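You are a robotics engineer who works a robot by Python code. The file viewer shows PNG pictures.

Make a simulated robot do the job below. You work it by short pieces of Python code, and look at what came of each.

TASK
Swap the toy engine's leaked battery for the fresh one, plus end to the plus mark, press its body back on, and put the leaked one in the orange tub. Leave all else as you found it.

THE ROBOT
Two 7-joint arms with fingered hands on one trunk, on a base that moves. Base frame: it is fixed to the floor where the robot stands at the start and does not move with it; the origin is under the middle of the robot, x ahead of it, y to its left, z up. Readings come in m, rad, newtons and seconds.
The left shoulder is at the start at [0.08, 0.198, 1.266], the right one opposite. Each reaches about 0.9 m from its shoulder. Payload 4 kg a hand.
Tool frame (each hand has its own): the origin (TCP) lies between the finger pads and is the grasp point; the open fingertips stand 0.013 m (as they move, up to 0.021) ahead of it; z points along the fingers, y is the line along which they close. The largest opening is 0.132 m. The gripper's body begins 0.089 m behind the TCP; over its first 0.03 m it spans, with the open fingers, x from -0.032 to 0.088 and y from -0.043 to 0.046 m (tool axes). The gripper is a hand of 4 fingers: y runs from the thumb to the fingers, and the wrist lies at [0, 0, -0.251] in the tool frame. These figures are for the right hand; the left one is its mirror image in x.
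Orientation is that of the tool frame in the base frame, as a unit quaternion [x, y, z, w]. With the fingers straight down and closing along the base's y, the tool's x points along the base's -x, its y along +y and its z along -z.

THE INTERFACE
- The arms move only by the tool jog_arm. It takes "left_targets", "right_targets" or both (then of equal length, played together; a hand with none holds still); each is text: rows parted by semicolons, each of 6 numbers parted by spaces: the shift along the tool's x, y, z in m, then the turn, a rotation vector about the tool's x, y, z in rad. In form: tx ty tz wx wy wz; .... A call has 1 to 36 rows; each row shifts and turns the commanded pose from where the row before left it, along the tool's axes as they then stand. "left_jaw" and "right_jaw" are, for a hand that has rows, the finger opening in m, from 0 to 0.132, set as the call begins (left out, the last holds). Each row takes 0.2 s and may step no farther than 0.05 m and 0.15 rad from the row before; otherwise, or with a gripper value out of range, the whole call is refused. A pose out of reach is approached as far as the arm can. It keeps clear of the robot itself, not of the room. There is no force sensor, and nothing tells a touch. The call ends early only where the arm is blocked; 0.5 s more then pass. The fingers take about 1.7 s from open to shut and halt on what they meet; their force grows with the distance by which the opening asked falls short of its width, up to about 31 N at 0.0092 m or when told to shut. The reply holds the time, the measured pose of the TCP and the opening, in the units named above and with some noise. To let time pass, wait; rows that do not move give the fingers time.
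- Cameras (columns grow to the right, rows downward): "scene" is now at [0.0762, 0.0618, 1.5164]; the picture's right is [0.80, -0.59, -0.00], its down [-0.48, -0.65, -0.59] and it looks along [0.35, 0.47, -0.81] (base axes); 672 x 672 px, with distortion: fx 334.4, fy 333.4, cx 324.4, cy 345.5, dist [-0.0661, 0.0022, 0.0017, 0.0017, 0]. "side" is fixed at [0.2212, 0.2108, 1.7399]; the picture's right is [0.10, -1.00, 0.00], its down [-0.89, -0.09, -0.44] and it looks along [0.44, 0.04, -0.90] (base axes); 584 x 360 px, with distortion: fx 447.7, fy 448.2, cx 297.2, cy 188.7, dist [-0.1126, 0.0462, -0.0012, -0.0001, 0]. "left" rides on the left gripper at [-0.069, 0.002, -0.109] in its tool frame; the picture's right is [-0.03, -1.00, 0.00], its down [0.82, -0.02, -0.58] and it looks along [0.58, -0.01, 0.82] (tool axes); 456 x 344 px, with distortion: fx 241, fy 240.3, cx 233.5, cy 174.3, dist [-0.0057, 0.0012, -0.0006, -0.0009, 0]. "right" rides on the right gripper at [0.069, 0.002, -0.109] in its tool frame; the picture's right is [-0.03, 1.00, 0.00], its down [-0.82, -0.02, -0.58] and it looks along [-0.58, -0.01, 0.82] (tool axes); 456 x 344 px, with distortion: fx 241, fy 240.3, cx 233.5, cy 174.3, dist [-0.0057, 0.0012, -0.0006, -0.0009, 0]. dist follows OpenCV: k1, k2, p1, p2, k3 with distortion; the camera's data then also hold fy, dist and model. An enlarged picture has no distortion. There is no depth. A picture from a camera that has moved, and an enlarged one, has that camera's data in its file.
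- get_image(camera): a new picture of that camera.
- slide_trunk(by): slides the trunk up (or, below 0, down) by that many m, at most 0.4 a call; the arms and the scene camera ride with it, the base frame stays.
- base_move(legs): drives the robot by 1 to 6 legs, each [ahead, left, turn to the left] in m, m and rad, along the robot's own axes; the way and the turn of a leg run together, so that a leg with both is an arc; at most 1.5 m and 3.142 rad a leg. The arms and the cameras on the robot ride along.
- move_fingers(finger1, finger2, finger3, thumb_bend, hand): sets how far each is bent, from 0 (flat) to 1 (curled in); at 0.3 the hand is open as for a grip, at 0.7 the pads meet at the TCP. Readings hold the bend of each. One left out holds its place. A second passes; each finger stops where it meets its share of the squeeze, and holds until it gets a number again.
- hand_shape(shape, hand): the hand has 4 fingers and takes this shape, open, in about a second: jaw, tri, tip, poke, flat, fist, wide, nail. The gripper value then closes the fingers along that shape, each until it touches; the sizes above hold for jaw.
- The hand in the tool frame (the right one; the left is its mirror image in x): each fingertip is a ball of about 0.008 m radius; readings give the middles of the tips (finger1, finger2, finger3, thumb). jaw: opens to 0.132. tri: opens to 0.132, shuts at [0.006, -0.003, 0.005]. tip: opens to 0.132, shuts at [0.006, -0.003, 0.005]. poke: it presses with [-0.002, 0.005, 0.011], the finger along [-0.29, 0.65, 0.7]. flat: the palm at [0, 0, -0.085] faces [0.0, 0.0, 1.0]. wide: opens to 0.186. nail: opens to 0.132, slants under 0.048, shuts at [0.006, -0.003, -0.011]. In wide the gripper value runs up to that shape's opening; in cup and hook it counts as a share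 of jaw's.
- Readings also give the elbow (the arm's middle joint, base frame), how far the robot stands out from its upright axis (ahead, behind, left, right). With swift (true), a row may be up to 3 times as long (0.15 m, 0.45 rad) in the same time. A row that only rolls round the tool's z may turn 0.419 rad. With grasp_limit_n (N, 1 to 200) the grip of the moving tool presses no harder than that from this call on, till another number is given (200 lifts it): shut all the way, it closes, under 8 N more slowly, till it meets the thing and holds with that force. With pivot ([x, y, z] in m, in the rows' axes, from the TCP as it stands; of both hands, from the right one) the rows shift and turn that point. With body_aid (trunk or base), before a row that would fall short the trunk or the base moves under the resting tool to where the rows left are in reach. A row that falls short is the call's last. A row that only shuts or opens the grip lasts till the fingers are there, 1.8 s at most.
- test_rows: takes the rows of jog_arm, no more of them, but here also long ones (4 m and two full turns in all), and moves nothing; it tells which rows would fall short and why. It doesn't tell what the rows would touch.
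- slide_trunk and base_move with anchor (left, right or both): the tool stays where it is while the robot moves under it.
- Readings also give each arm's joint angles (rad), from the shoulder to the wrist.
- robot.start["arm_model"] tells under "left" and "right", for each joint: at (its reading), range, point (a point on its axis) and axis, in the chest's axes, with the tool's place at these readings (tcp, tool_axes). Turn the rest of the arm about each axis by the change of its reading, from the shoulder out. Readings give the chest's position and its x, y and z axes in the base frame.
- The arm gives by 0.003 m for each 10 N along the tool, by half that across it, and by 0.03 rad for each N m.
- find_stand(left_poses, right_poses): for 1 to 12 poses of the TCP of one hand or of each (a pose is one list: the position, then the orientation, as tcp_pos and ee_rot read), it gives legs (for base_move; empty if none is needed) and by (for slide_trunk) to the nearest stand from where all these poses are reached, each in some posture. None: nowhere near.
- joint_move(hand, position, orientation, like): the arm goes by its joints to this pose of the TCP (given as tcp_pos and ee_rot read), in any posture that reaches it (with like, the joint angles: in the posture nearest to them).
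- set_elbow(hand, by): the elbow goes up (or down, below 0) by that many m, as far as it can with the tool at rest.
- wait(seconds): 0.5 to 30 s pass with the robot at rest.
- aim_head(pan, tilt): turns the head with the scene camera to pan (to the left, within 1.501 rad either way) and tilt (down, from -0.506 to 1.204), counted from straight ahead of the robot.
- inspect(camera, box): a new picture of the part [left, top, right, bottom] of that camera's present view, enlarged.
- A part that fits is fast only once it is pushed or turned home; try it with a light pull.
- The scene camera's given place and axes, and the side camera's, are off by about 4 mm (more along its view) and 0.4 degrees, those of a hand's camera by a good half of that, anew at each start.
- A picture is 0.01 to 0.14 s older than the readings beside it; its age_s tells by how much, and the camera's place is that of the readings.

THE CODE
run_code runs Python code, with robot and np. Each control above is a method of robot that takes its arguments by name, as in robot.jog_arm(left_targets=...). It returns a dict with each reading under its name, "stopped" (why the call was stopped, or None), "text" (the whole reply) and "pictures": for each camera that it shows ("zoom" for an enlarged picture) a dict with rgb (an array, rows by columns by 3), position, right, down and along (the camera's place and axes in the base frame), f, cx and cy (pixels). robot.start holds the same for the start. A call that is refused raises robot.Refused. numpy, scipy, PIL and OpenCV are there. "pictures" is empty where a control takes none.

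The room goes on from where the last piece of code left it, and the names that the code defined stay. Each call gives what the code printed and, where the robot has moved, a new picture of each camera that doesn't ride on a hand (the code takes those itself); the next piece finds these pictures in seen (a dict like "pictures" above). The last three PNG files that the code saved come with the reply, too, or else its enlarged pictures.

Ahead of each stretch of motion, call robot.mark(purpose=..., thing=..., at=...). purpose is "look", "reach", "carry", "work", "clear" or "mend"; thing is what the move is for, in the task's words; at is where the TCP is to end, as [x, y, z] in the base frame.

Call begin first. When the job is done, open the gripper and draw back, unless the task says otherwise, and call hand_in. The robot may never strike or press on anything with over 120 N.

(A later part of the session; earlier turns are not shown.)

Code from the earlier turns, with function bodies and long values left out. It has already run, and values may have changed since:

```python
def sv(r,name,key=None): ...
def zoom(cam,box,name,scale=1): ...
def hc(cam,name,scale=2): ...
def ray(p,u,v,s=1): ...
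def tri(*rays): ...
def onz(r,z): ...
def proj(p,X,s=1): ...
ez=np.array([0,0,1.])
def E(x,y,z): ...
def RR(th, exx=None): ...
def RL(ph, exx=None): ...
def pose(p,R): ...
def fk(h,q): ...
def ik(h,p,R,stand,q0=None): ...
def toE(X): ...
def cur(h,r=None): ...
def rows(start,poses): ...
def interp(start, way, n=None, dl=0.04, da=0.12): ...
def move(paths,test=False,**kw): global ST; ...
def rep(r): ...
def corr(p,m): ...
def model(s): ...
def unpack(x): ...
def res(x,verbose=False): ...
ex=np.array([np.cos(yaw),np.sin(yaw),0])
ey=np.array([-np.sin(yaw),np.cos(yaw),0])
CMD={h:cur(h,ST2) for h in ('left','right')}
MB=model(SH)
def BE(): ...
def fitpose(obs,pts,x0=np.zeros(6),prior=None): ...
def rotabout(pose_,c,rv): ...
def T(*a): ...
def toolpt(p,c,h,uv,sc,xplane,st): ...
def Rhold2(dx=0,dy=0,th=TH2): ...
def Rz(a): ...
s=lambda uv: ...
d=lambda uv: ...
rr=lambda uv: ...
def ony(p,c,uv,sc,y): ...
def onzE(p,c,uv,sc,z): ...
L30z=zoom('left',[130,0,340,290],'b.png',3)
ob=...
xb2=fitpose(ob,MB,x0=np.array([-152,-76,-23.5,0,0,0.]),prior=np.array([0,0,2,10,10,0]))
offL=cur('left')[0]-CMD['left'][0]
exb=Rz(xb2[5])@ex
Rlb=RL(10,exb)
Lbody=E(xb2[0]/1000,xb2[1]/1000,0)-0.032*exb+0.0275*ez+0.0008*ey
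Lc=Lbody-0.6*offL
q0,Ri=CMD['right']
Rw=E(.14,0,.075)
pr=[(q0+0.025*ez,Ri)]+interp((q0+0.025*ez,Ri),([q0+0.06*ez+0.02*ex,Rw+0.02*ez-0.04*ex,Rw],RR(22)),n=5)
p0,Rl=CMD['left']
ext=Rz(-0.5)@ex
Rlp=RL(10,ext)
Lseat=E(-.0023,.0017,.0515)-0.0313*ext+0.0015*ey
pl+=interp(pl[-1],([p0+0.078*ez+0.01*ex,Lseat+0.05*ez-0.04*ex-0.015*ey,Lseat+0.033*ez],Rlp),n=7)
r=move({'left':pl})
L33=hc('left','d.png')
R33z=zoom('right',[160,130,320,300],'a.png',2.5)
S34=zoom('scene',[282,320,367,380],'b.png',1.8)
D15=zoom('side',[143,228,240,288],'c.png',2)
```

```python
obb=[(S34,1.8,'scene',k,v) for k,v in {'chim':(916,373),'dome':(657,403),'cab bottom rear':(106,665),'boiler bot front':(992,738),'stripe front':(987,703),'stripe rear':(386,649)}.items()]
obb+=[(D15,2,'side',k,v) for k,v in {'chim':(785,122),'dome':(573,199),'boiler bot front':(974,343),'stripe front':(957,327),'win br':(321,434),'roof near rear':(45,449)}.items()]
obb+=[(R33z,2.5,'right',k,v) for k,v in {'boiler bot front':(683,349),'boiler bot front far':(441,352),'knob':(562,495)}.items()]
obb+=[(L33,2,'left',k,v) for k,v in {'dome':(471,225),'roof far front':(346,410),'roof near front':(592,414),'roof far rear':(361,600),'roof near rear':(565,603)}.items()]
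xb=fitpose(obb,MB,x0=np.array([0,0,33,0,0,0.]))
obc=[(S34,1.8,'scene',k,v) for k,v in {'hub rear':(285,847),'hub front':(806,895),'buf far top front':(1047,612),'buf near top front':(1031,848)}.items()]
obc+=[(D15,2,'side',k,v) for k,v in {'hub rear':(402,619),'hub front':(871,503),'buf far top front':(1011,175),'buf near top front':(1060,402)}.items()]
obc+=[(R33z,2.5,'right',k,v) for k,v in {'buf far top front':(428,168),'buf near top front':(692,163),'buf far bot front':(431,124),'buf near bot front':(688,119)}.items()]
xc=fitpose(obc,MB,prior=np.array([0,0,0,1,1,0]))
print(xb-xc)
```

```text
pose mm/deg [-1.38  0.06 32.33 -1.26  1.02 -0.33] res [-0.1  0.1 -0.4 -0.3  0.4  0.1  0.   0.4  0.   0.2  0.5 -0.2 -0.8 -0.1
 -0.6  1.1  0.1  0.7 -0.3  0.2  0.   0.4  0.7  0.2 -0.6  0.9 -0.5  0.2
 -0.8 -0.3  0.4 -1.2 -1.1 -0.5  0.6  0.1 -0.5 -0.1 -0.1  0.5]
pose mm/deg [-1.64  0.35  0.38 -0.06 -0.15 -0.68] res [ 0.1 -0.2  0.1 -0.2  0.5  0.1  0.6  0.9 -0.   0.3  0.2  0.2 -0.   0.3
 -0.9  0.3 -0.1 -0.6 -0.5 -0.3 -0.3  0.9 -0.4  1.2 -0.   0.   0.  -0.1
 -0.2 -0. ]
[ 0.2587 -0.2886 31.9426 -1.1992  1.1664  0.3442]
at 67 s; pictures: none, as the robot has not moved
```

```python
c=E(-.0015,.0005,.0552)
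rv=np.radians(1.0*ex-1.1*ey-0.3*ez)
p1,R1_=rotabout(CMD['left'],c,rv);p1=p1-0.0006*ex
robot.mark(purpose='work',thing="toy engine's body",at=[float(v) for v in p1-0.032*ez])
r=move({'left':[(p1-z*ez,R1_) for z in (0.004,0.009,0.014,0.018,0.021)]});print(r['left_fingertips'])
R34z=zoom('right',[160,130,320,300],'a.png',2.5);S35=zoom('scene',[282,320,367,380],'b.png',1.8);L34=hc('left','c.png')
```

```text
left [-33.8   1.5  63.3] cmd [-34.7   3.1  62.9] rot err [-0.44  0.28  0.03] gap 0.0366 q [-0.199, 0.019, 0.504, 1.485, 2.314, 2.55, 2.393]
right [139.7   3.1  75.3] cmd [140.   0.  75.] rot err [ 0.15 -0.31 -0.08] gap 0.0987 q [0.002, -0.279, 1.131, 0.979, 2.705, 2.279, -0.742]
t 68.1 chest [0.0529, 0.2606, 1.2605]
[[-0.018, 0.0265, 0.005], [0.0178, 0.0261, 0.0038], [0.0176, -0.0249, 0.0034], [-0.0181, -0.0245, 0.0039]]
at 68 s; pictures: scene, side, a.png, b.png, c.png
```

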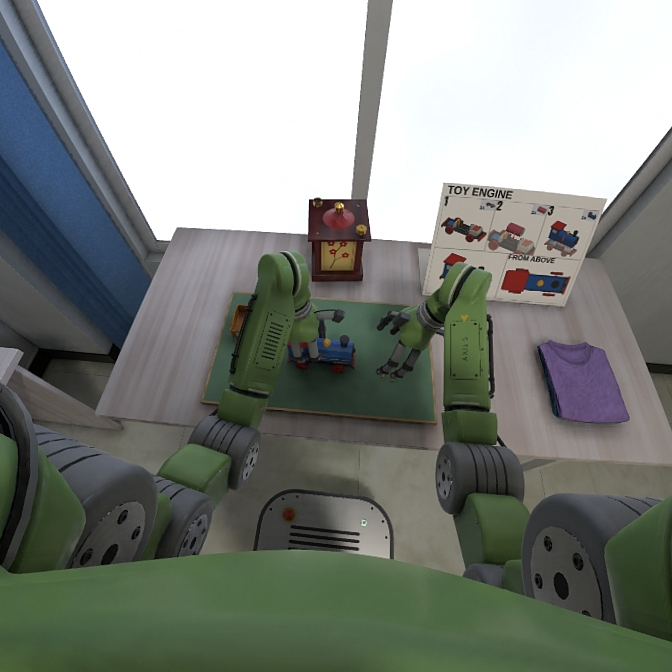

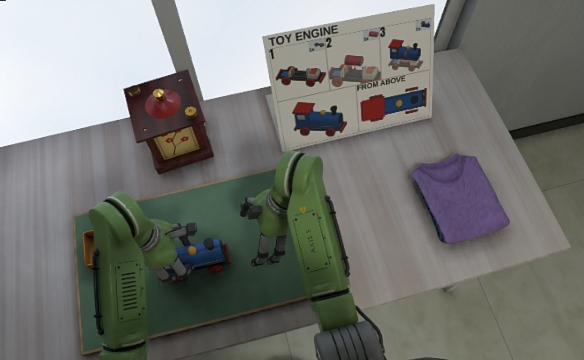

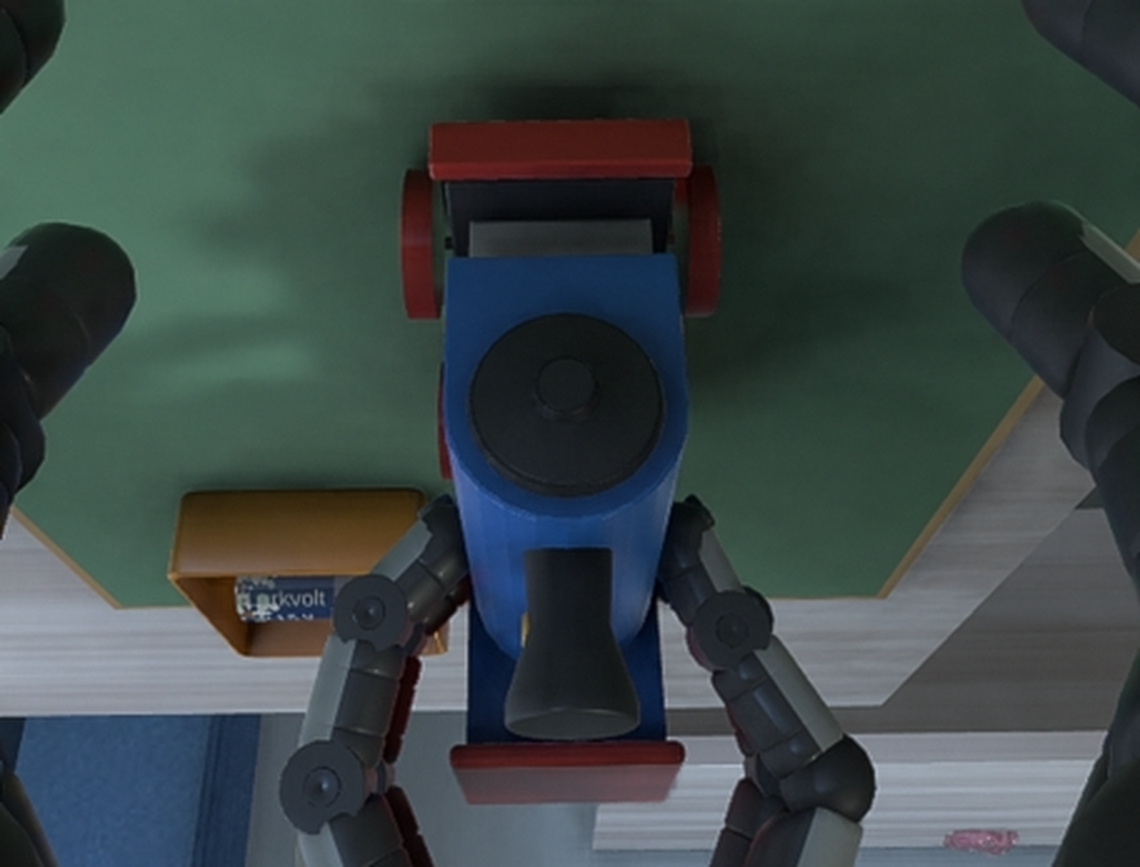

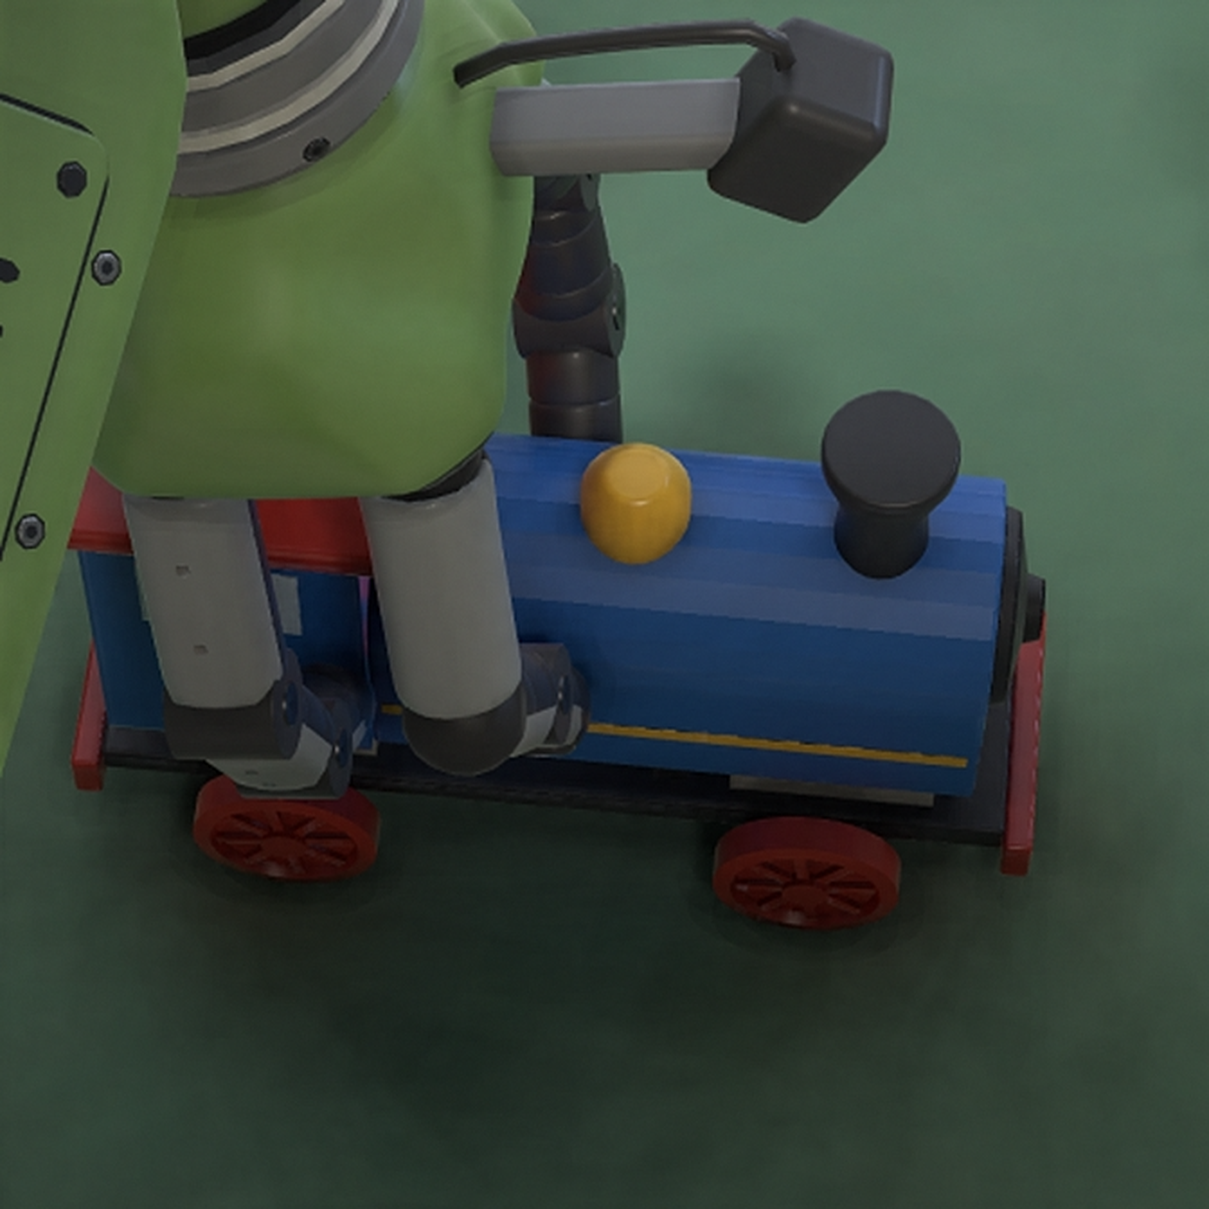

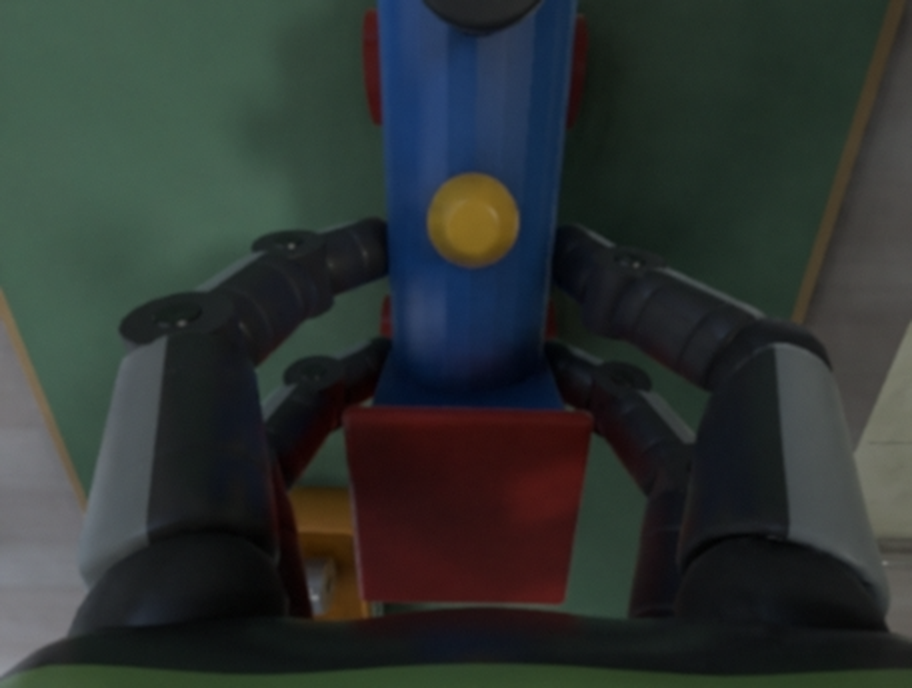

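```python
p1,R1_=CMD['left']
r=move({'left':[(p1-z*ez,R1_) for z in (0.004,0.008,0.011,0.014,0.0165)]});print(r['left_fingertips'])
R35z=zoom('right',[160,130,320,300],'a.png',2.5);S36=zoom('scene',[282,320,367,380],'b.png',1.8);L35=hc('left','c.png')
```

```text
left [-34.2   0.6  52.2] cmd [-34.7   3.1  46.4] rot err [-0.32  0.09  0.04] gap 0.0371 q [-0.197, 0.031, 0.457, 1.489, 2.365, 2.485, 2.435]
right [139.7   2.4  75.6] cmd [140.   0.  75.] rot err [ 0.15 -0.31 -0.08] gap 0.0987 q [0.002, -0.278, 1.129, 0.977, 2.707, 2.278, -0.74]
t 69.5 chest [0.0515, 0.2595, 1.2616]
[[-0.018, 0.0265, 0.005], [0.0178, 0.0261, 0.0038], [0.0176, -0.0249, 0.0034], [-0.0181, -0.0245, 0.0039]]
at 70 s; pictures: scene, side, a.png, b.png, c.png
```

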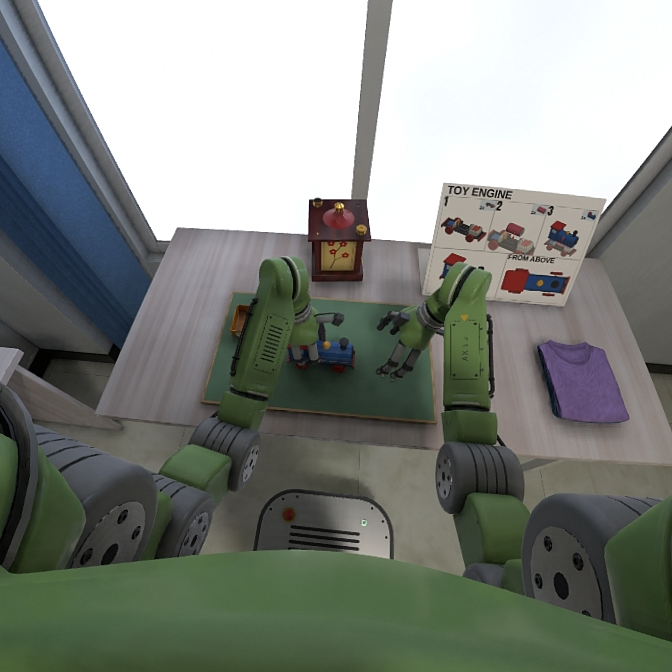

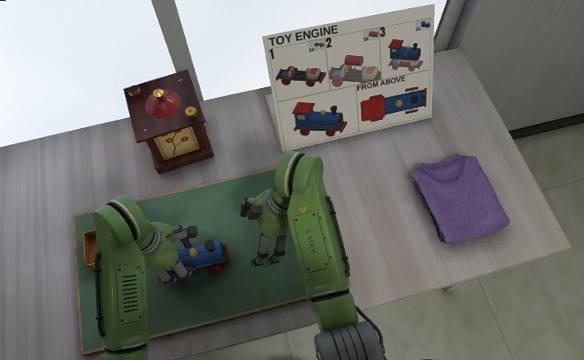

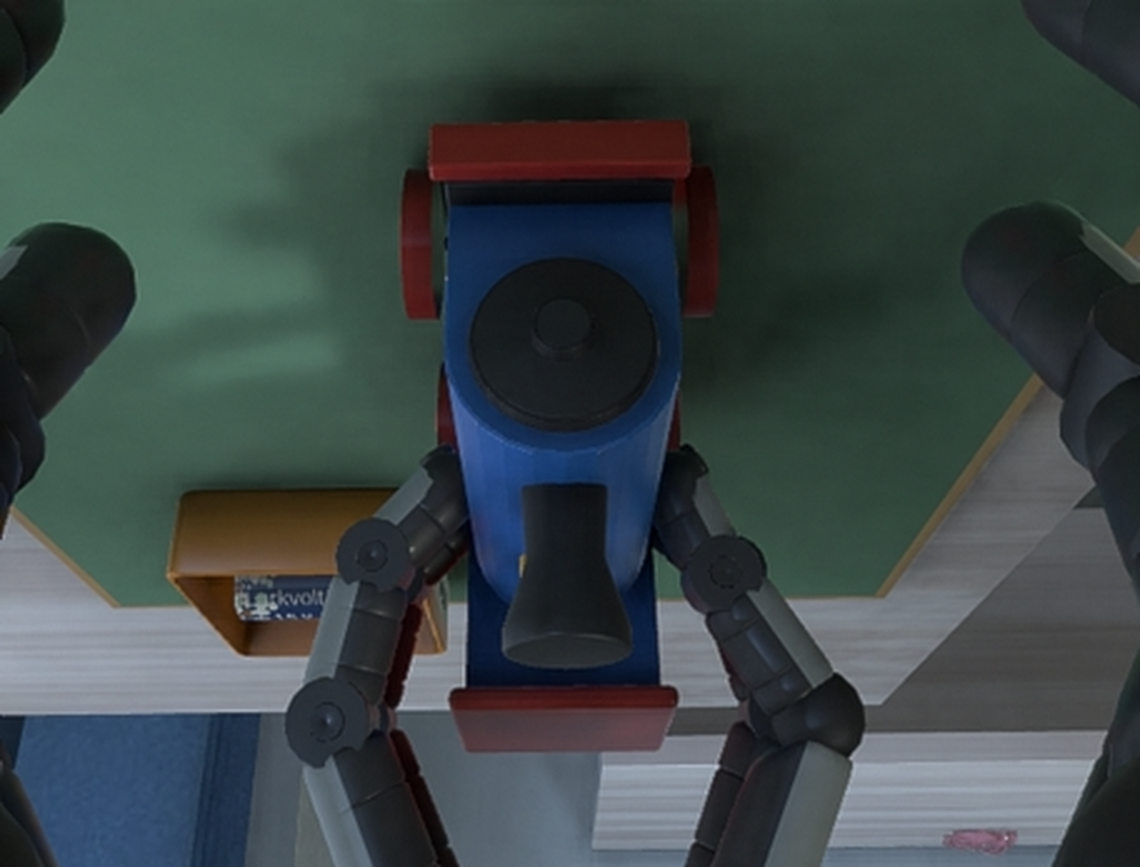

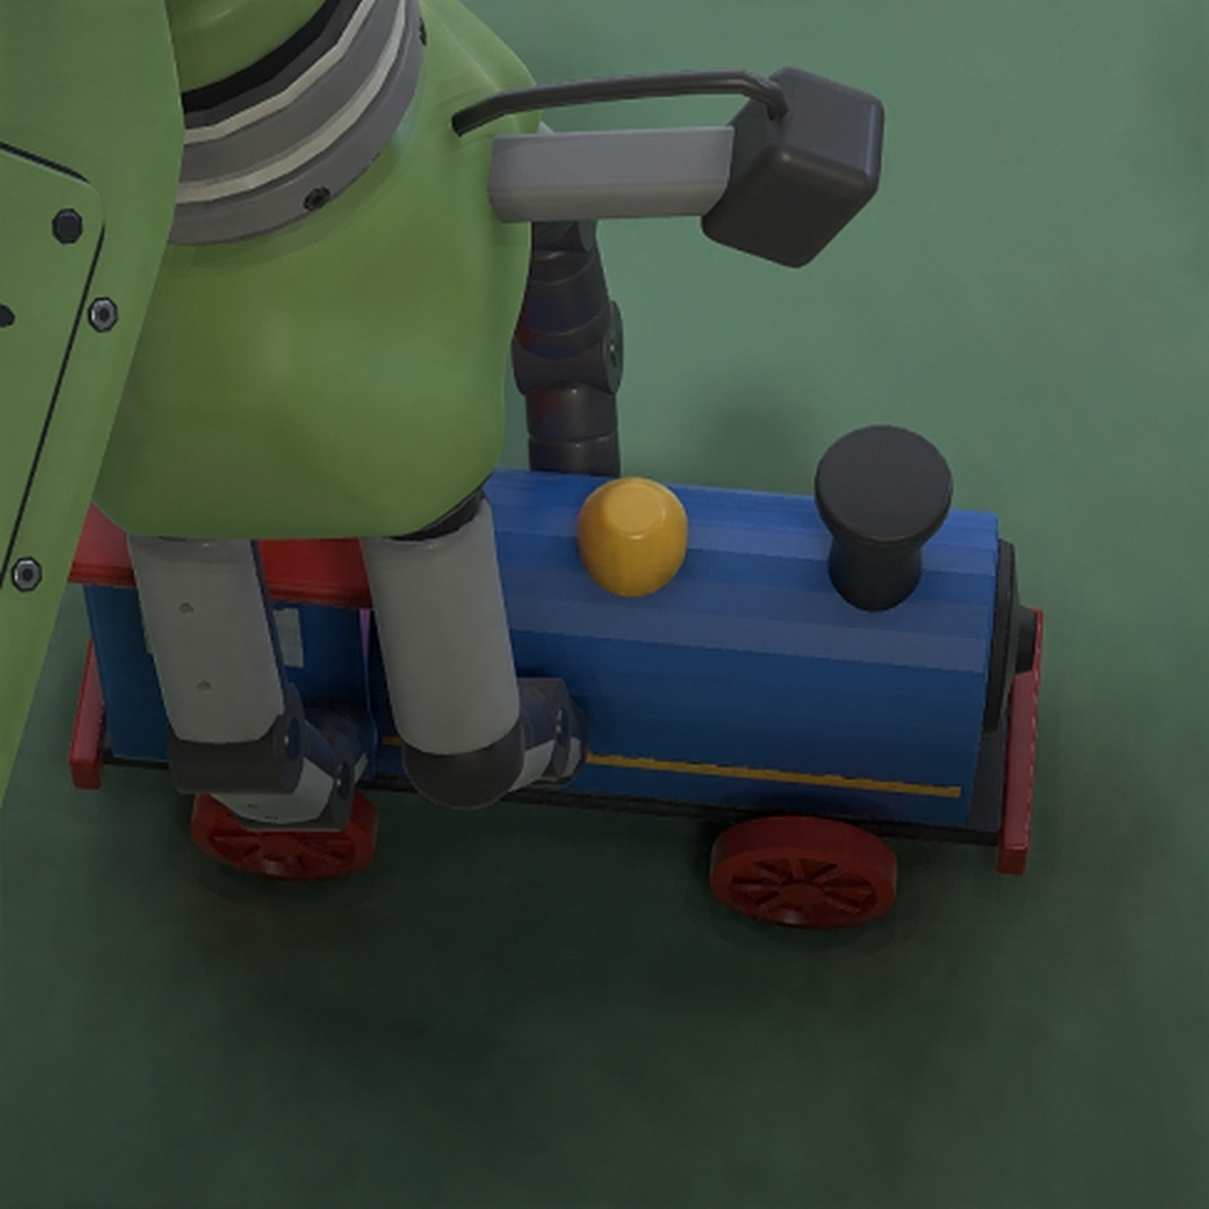

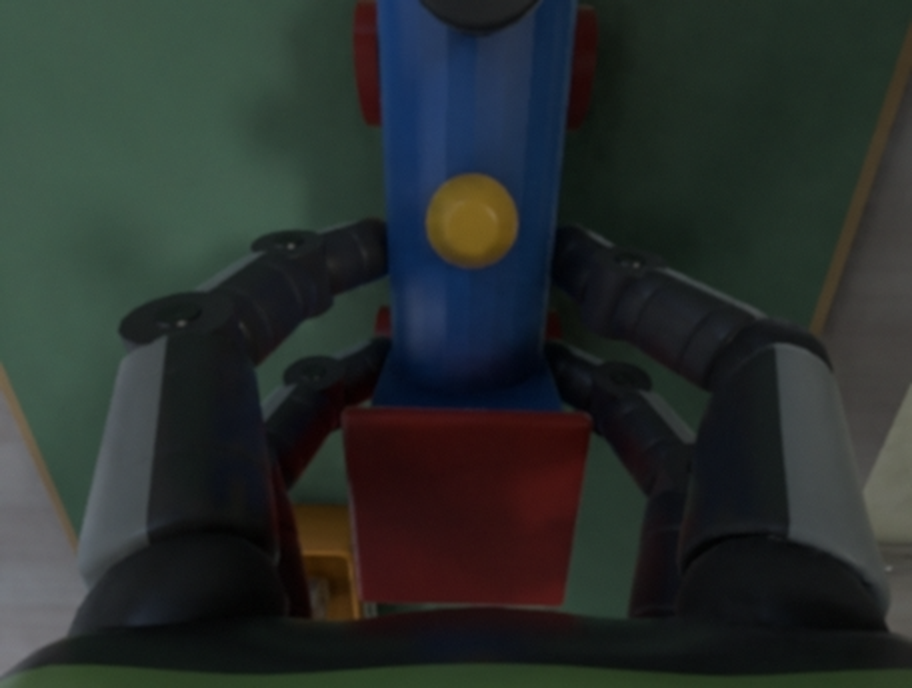

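```python
obb=[(S36,1.8,'scene',k,v) for k,v in {'chim':(883,483),'dome':(637,508),'cab bottom rear':(113,757),'boiler bot front':(966,825),'stripe front':(961,792),'stripe rear':(383,740)}.items()]
obb+=[(R35z,2.5,'right',k,v) for k,v in {'boiler bot front':(672,203),'boiler bot front far':(450,206),'knob':(562,324),'roof far rear':(464,752),'roof near rear':(661,750)}.items()]
xb=fitpose(obb,MB)
obc=[(S36,1.8,'scene',k,v) for k,v in {'hub rear':(281,845),'hub front':(801,894),'buf far top front':(1043,611),'buf near top front':(1026,847)}.items()]
obc+=[(R35z,2.5,'right',k,v) for k,v in {'buf far top front':(428,169),'buf near top front':(691,164),'buf far bot front':(431,125),'buf near bot front':(688,120)}.items()]
xc=fitpose(obc,MB,prior=np.array([0,0,0,1,1,0]));print(xb-xc)
p1,R1_=CMD['left']
robot.mark(purpose='work',thing="toy engine's body",at=[float(v) for v in p1+0.012*ez])
r=move({'left':[(p1+z*ez,R1_) for z in (0.005,0.009,0.012)]});print(r['left_fingertips'])
R36z=zoom('right',[160,130,320,300],'a.png',2.5);S37=zoom('scene',[282,320,367,380],'b.png',1.8)
```

```text
pose mm/deg [-2.91 -0.59  0.19 -0.46  0.19 -0.56] res [ 0.3  0.3 -0.4  0.2  0.3  0.1  0.1  0.4 -0.1  0.4  0.1  0.2 -0.4  0.7
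 -0.4  0.5 -0.3 -0.3  0.3 -0.1 -0.8  0.4]
pose mm/deg [-2.63 -0.19  0.27 -0.05 -0.12 -0.71] res [-0.2  0.  -0.  -0.   0.2  0.4  0.4  1.1  0.1 -0.5 -0.4 -0.2 -0.1  1.
 -0.5  1.3 -0.  -0.   0.  -0.  -0.1 -0. ]
[-0.2795 -0.406  -0.0844 -0.4181  0.3102  0.1514]
left [-33.4   1.1  59.9] cmd [-34.7   3.1  58.4] rot err [-0.5   0.38 -0.07] gap 0.0368 q [-0.201, 0.021, 0.485, 1.492, 2.328, 2.529, 2.407]
right [139.2   2.6  75.7] cmd [140.   0.  75.] rot err [ 0.15 -0.31 -0.08] gap 0.0987 q [0.002, -0.281, 1.133, 0.981, 2.705, 2.281, -0.742]
t 70.5 chest [0.0554, 0.2601, 1.2616]
[[-0.018, 0.0265, 0.005], [0.0178, 0.0261, 0.0038], [0.0176, -0.0249, 0.0034], [-0.0181, -0.0245, 0.0039]]
at 70 s; pictures: scene, side, a.png, b.png
```

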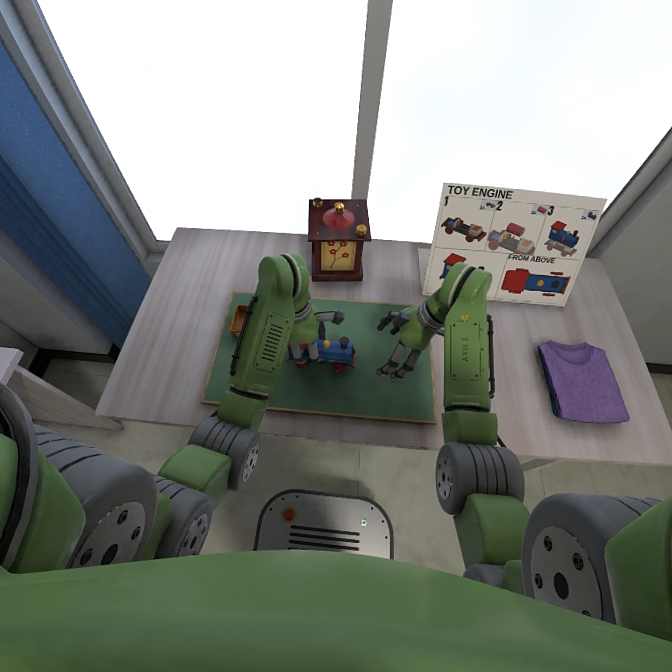

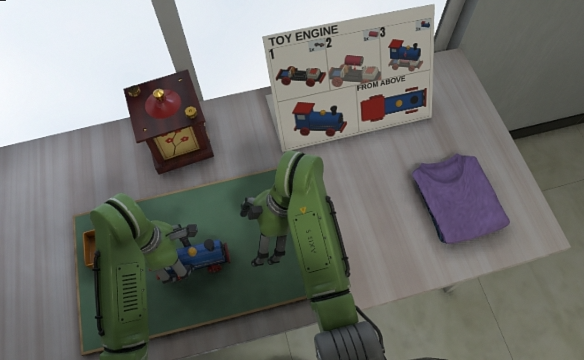

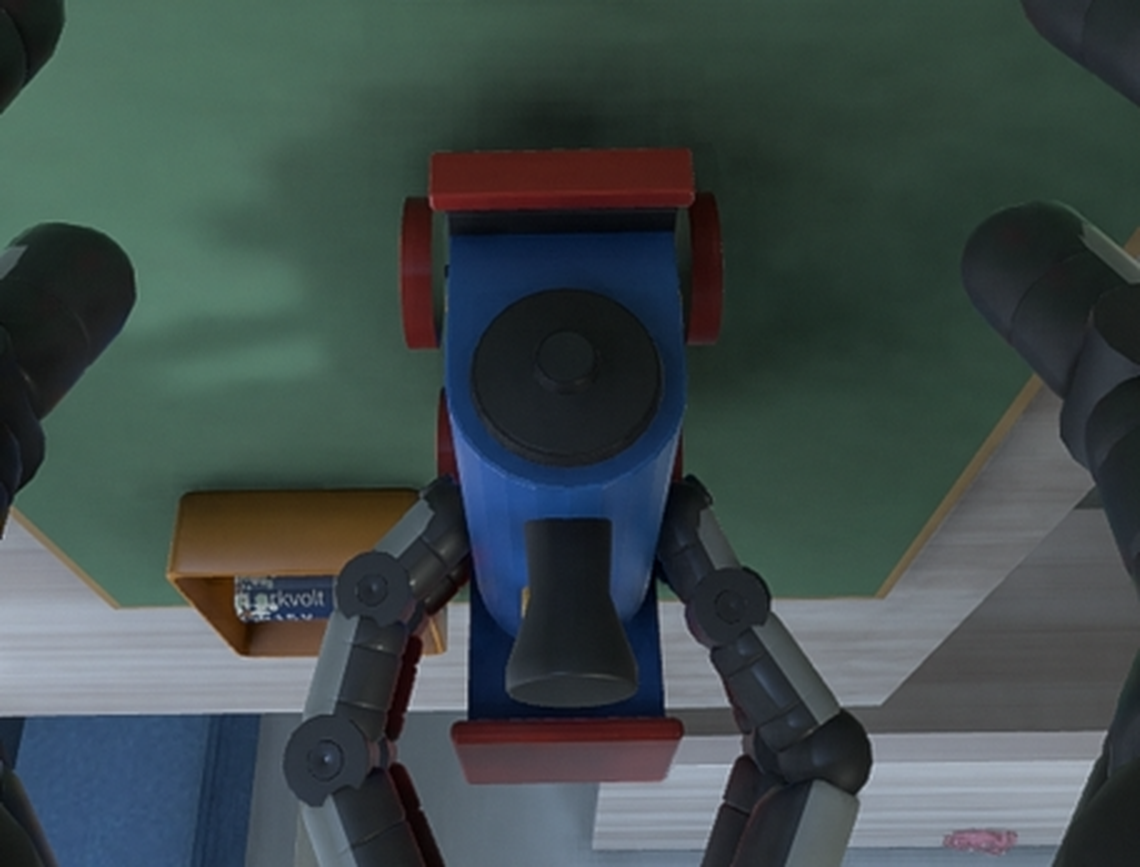

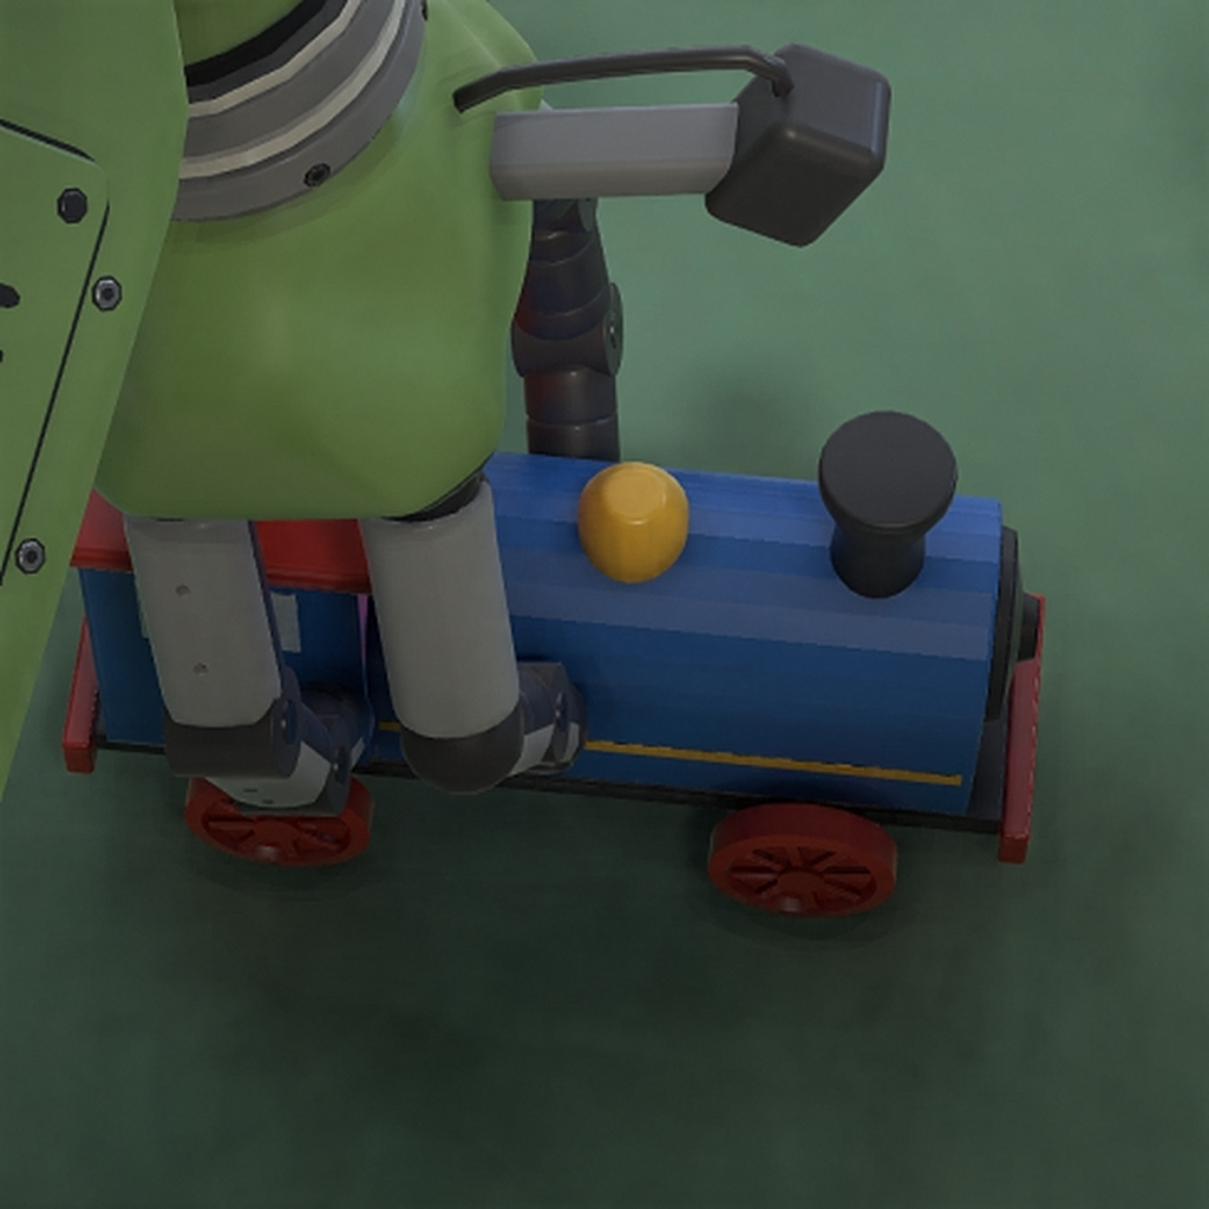

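```python
p1,R1_=CMD['left']
robot.mark(purpose='carry',thing='toy engine',at=[float(v) for v in p1-0.0085*ez])
r=move({'left':[(p1-z*ez,R1_) for z in (0.005,0.0085)]})
Lend=E(-.12,-.01,.16)
robot.mark(purpose='clear',thing='toy engine',at=[float(v) for v in Lend])
r=move({'left':[CMD['left']]},left_jaw=0.10);print(r['left_fingertips'])
p1,R1_=CMD['left']
pl=[(p1+0.03*ez,R1_),(p1+0.06*ez-0.002*ex,R1_)]+interp((p1+0.06*ez-0.002*ex,R1_),([p1+0.10*ez-0.01*ex,Lend],RL(18)),n=4)
t=move({'left':pl},test=True);print(t['text'])
if 'every row' in t['text'] and r['left_finger_gap']>0.085:
    r=move({'left':pl})
    S38=zoom('scene',[282,320,367,385],'a.png',1.6);D16=zoom('side',[143,228,240,288],'b.png',2);D17=zoom('side',[70,205,150,280],'c.png',1.6)
```

```text
left [-33.5   2.6  51.8] cmd [-34.7   3.1  49.9] rot err [-0.44  0.28  0.03] gap 0.0369 q [-0.201, 0.031, 0.459, 1.491, 2.36, 2.491, 2.433]
right [139.1   2.7  75.5] cmd [140.   0.  75.] rot err [ 0.15 -0.31 -0.08] gap 0.0987 q [0.002, -0.281, 1.133, 0.979, 2.705, 2.279, -0.742]
t 71.3 chest [0.0554, 0.2601, 1.2617]
left [-33.6   2.3  51.5] cmd [-34.7   3.1  49.9] rot err [-0.44  0.28  0.03] gap 0.0964 q [-0.201, 0.03, 0.459, 1.492, 2.36, 2.489, 2.435]
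right [139.1   2.7  75.5] cmd [140.   0.  75.] rot err [ 0.15 -0.31 -0.08] gap 0.0987 q [0.002, -0.281, 1.133, 0.979, 2.705, 2.281, -0.742]
t 73.2 chest [0.0554, 0.2601, 1.2616]
[[-0.0176, 0.0579, 0.0044], [0.0177, 0.0584, 0.0052], [0.0184, -0.0586, 0.0048], [-0.0181, -0.0578, 0.0054]]
every row is in reach
left fingertips at the last pose, as now bent (base frame): [[0.502, 0.57, 0.913], [0.49, 0.602, 0.902], [0.382, 0.561, 0.902], [0.394, 0.529, 0.914]]
left [-120.7  -12.1  162. ] cmd [-120.  -10.  160.] rot err [-0.32 -0.14 -0.22] gap 0.0965 q [0.093, -0.325, 1.311, 1.077, 2.189, 2.882, 1.916]
right [138.9   2.8  75.5] cmd [140.   0.  75.] rot err [ 0.15 -0.31 -0.08] gap 0.0987 q [0.002, -0.279, 1.133, 0.979, 2.705, 2.279, -0.742]
t 75.0 chest [0.0551, 0.2603, 1.2616]
at 75 s; pictures: scene, side, a.png, b.png, c.png
```

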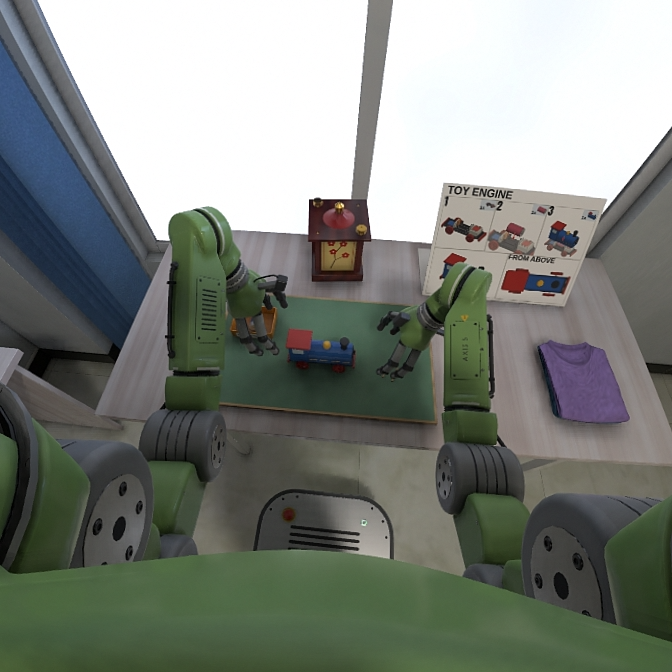

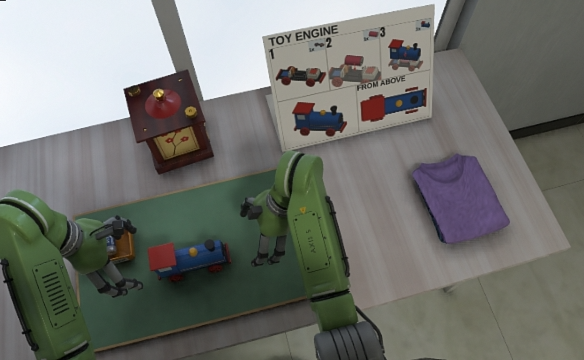

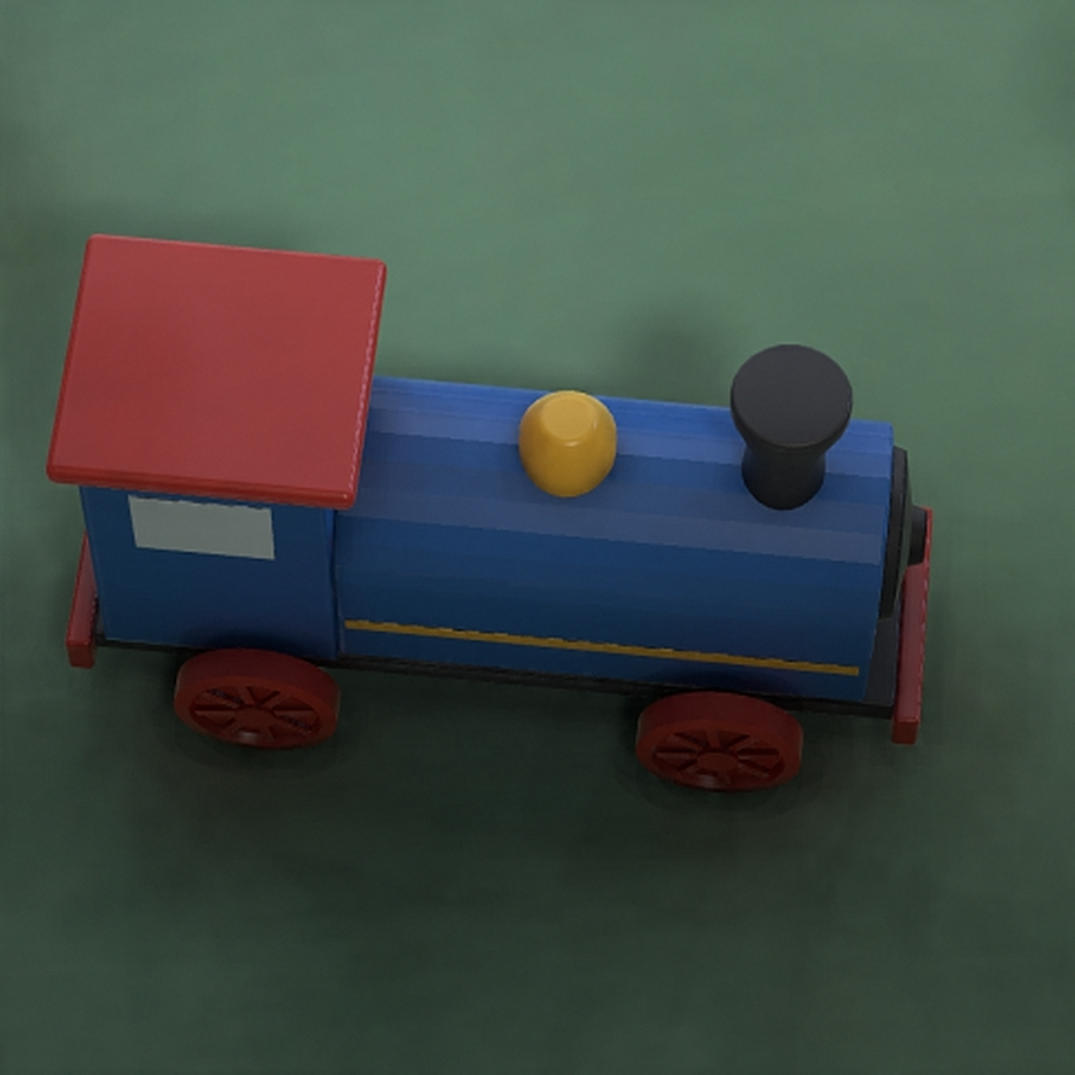

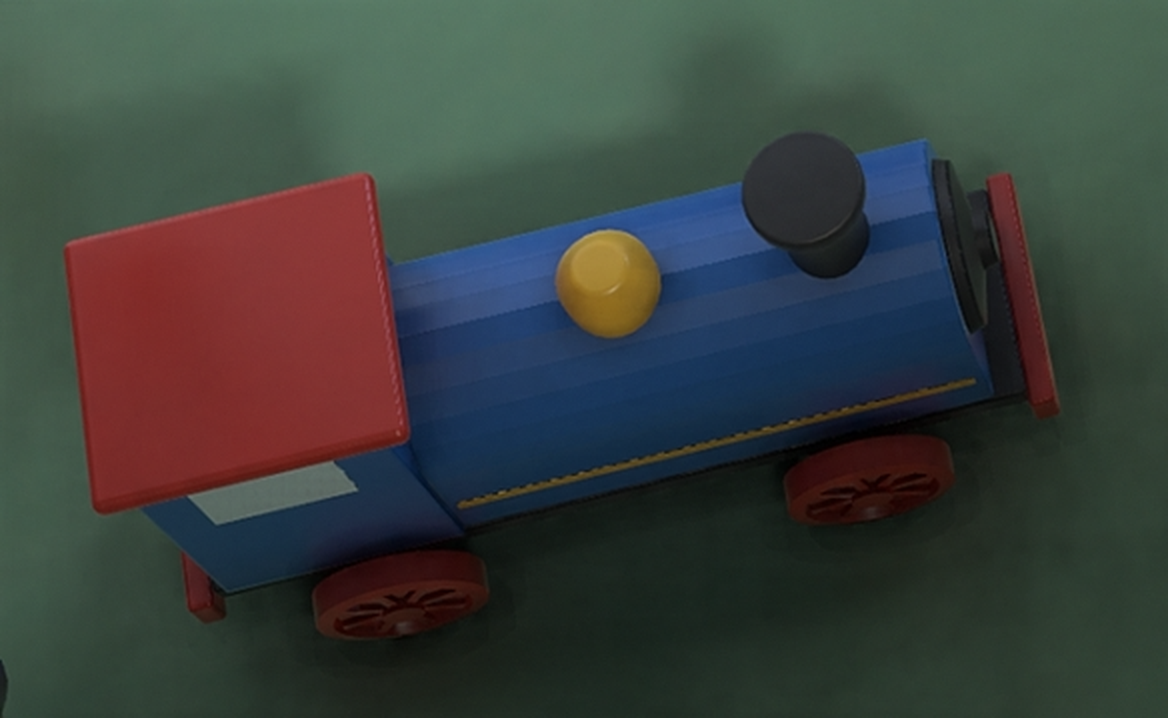

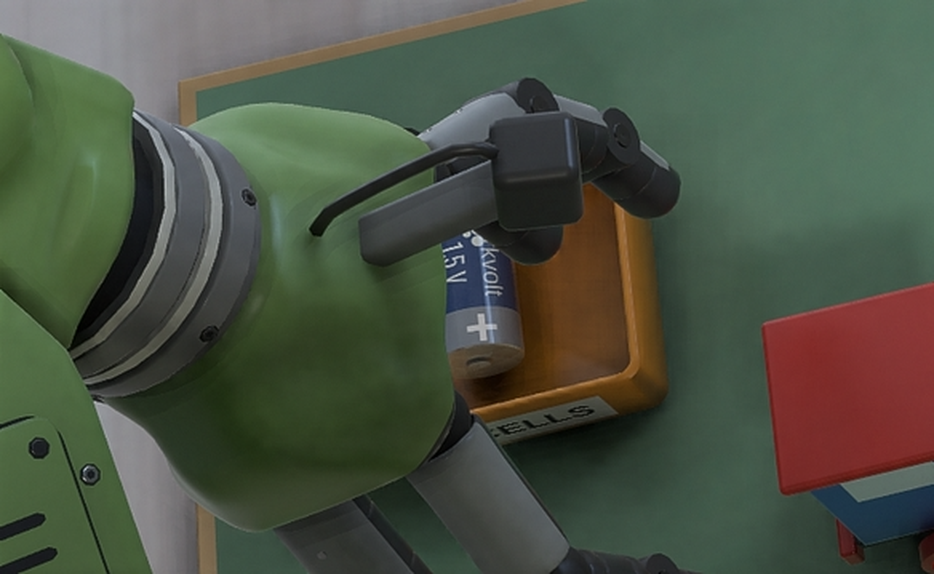

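Request:
hand_in()

```text
Handed in.
```

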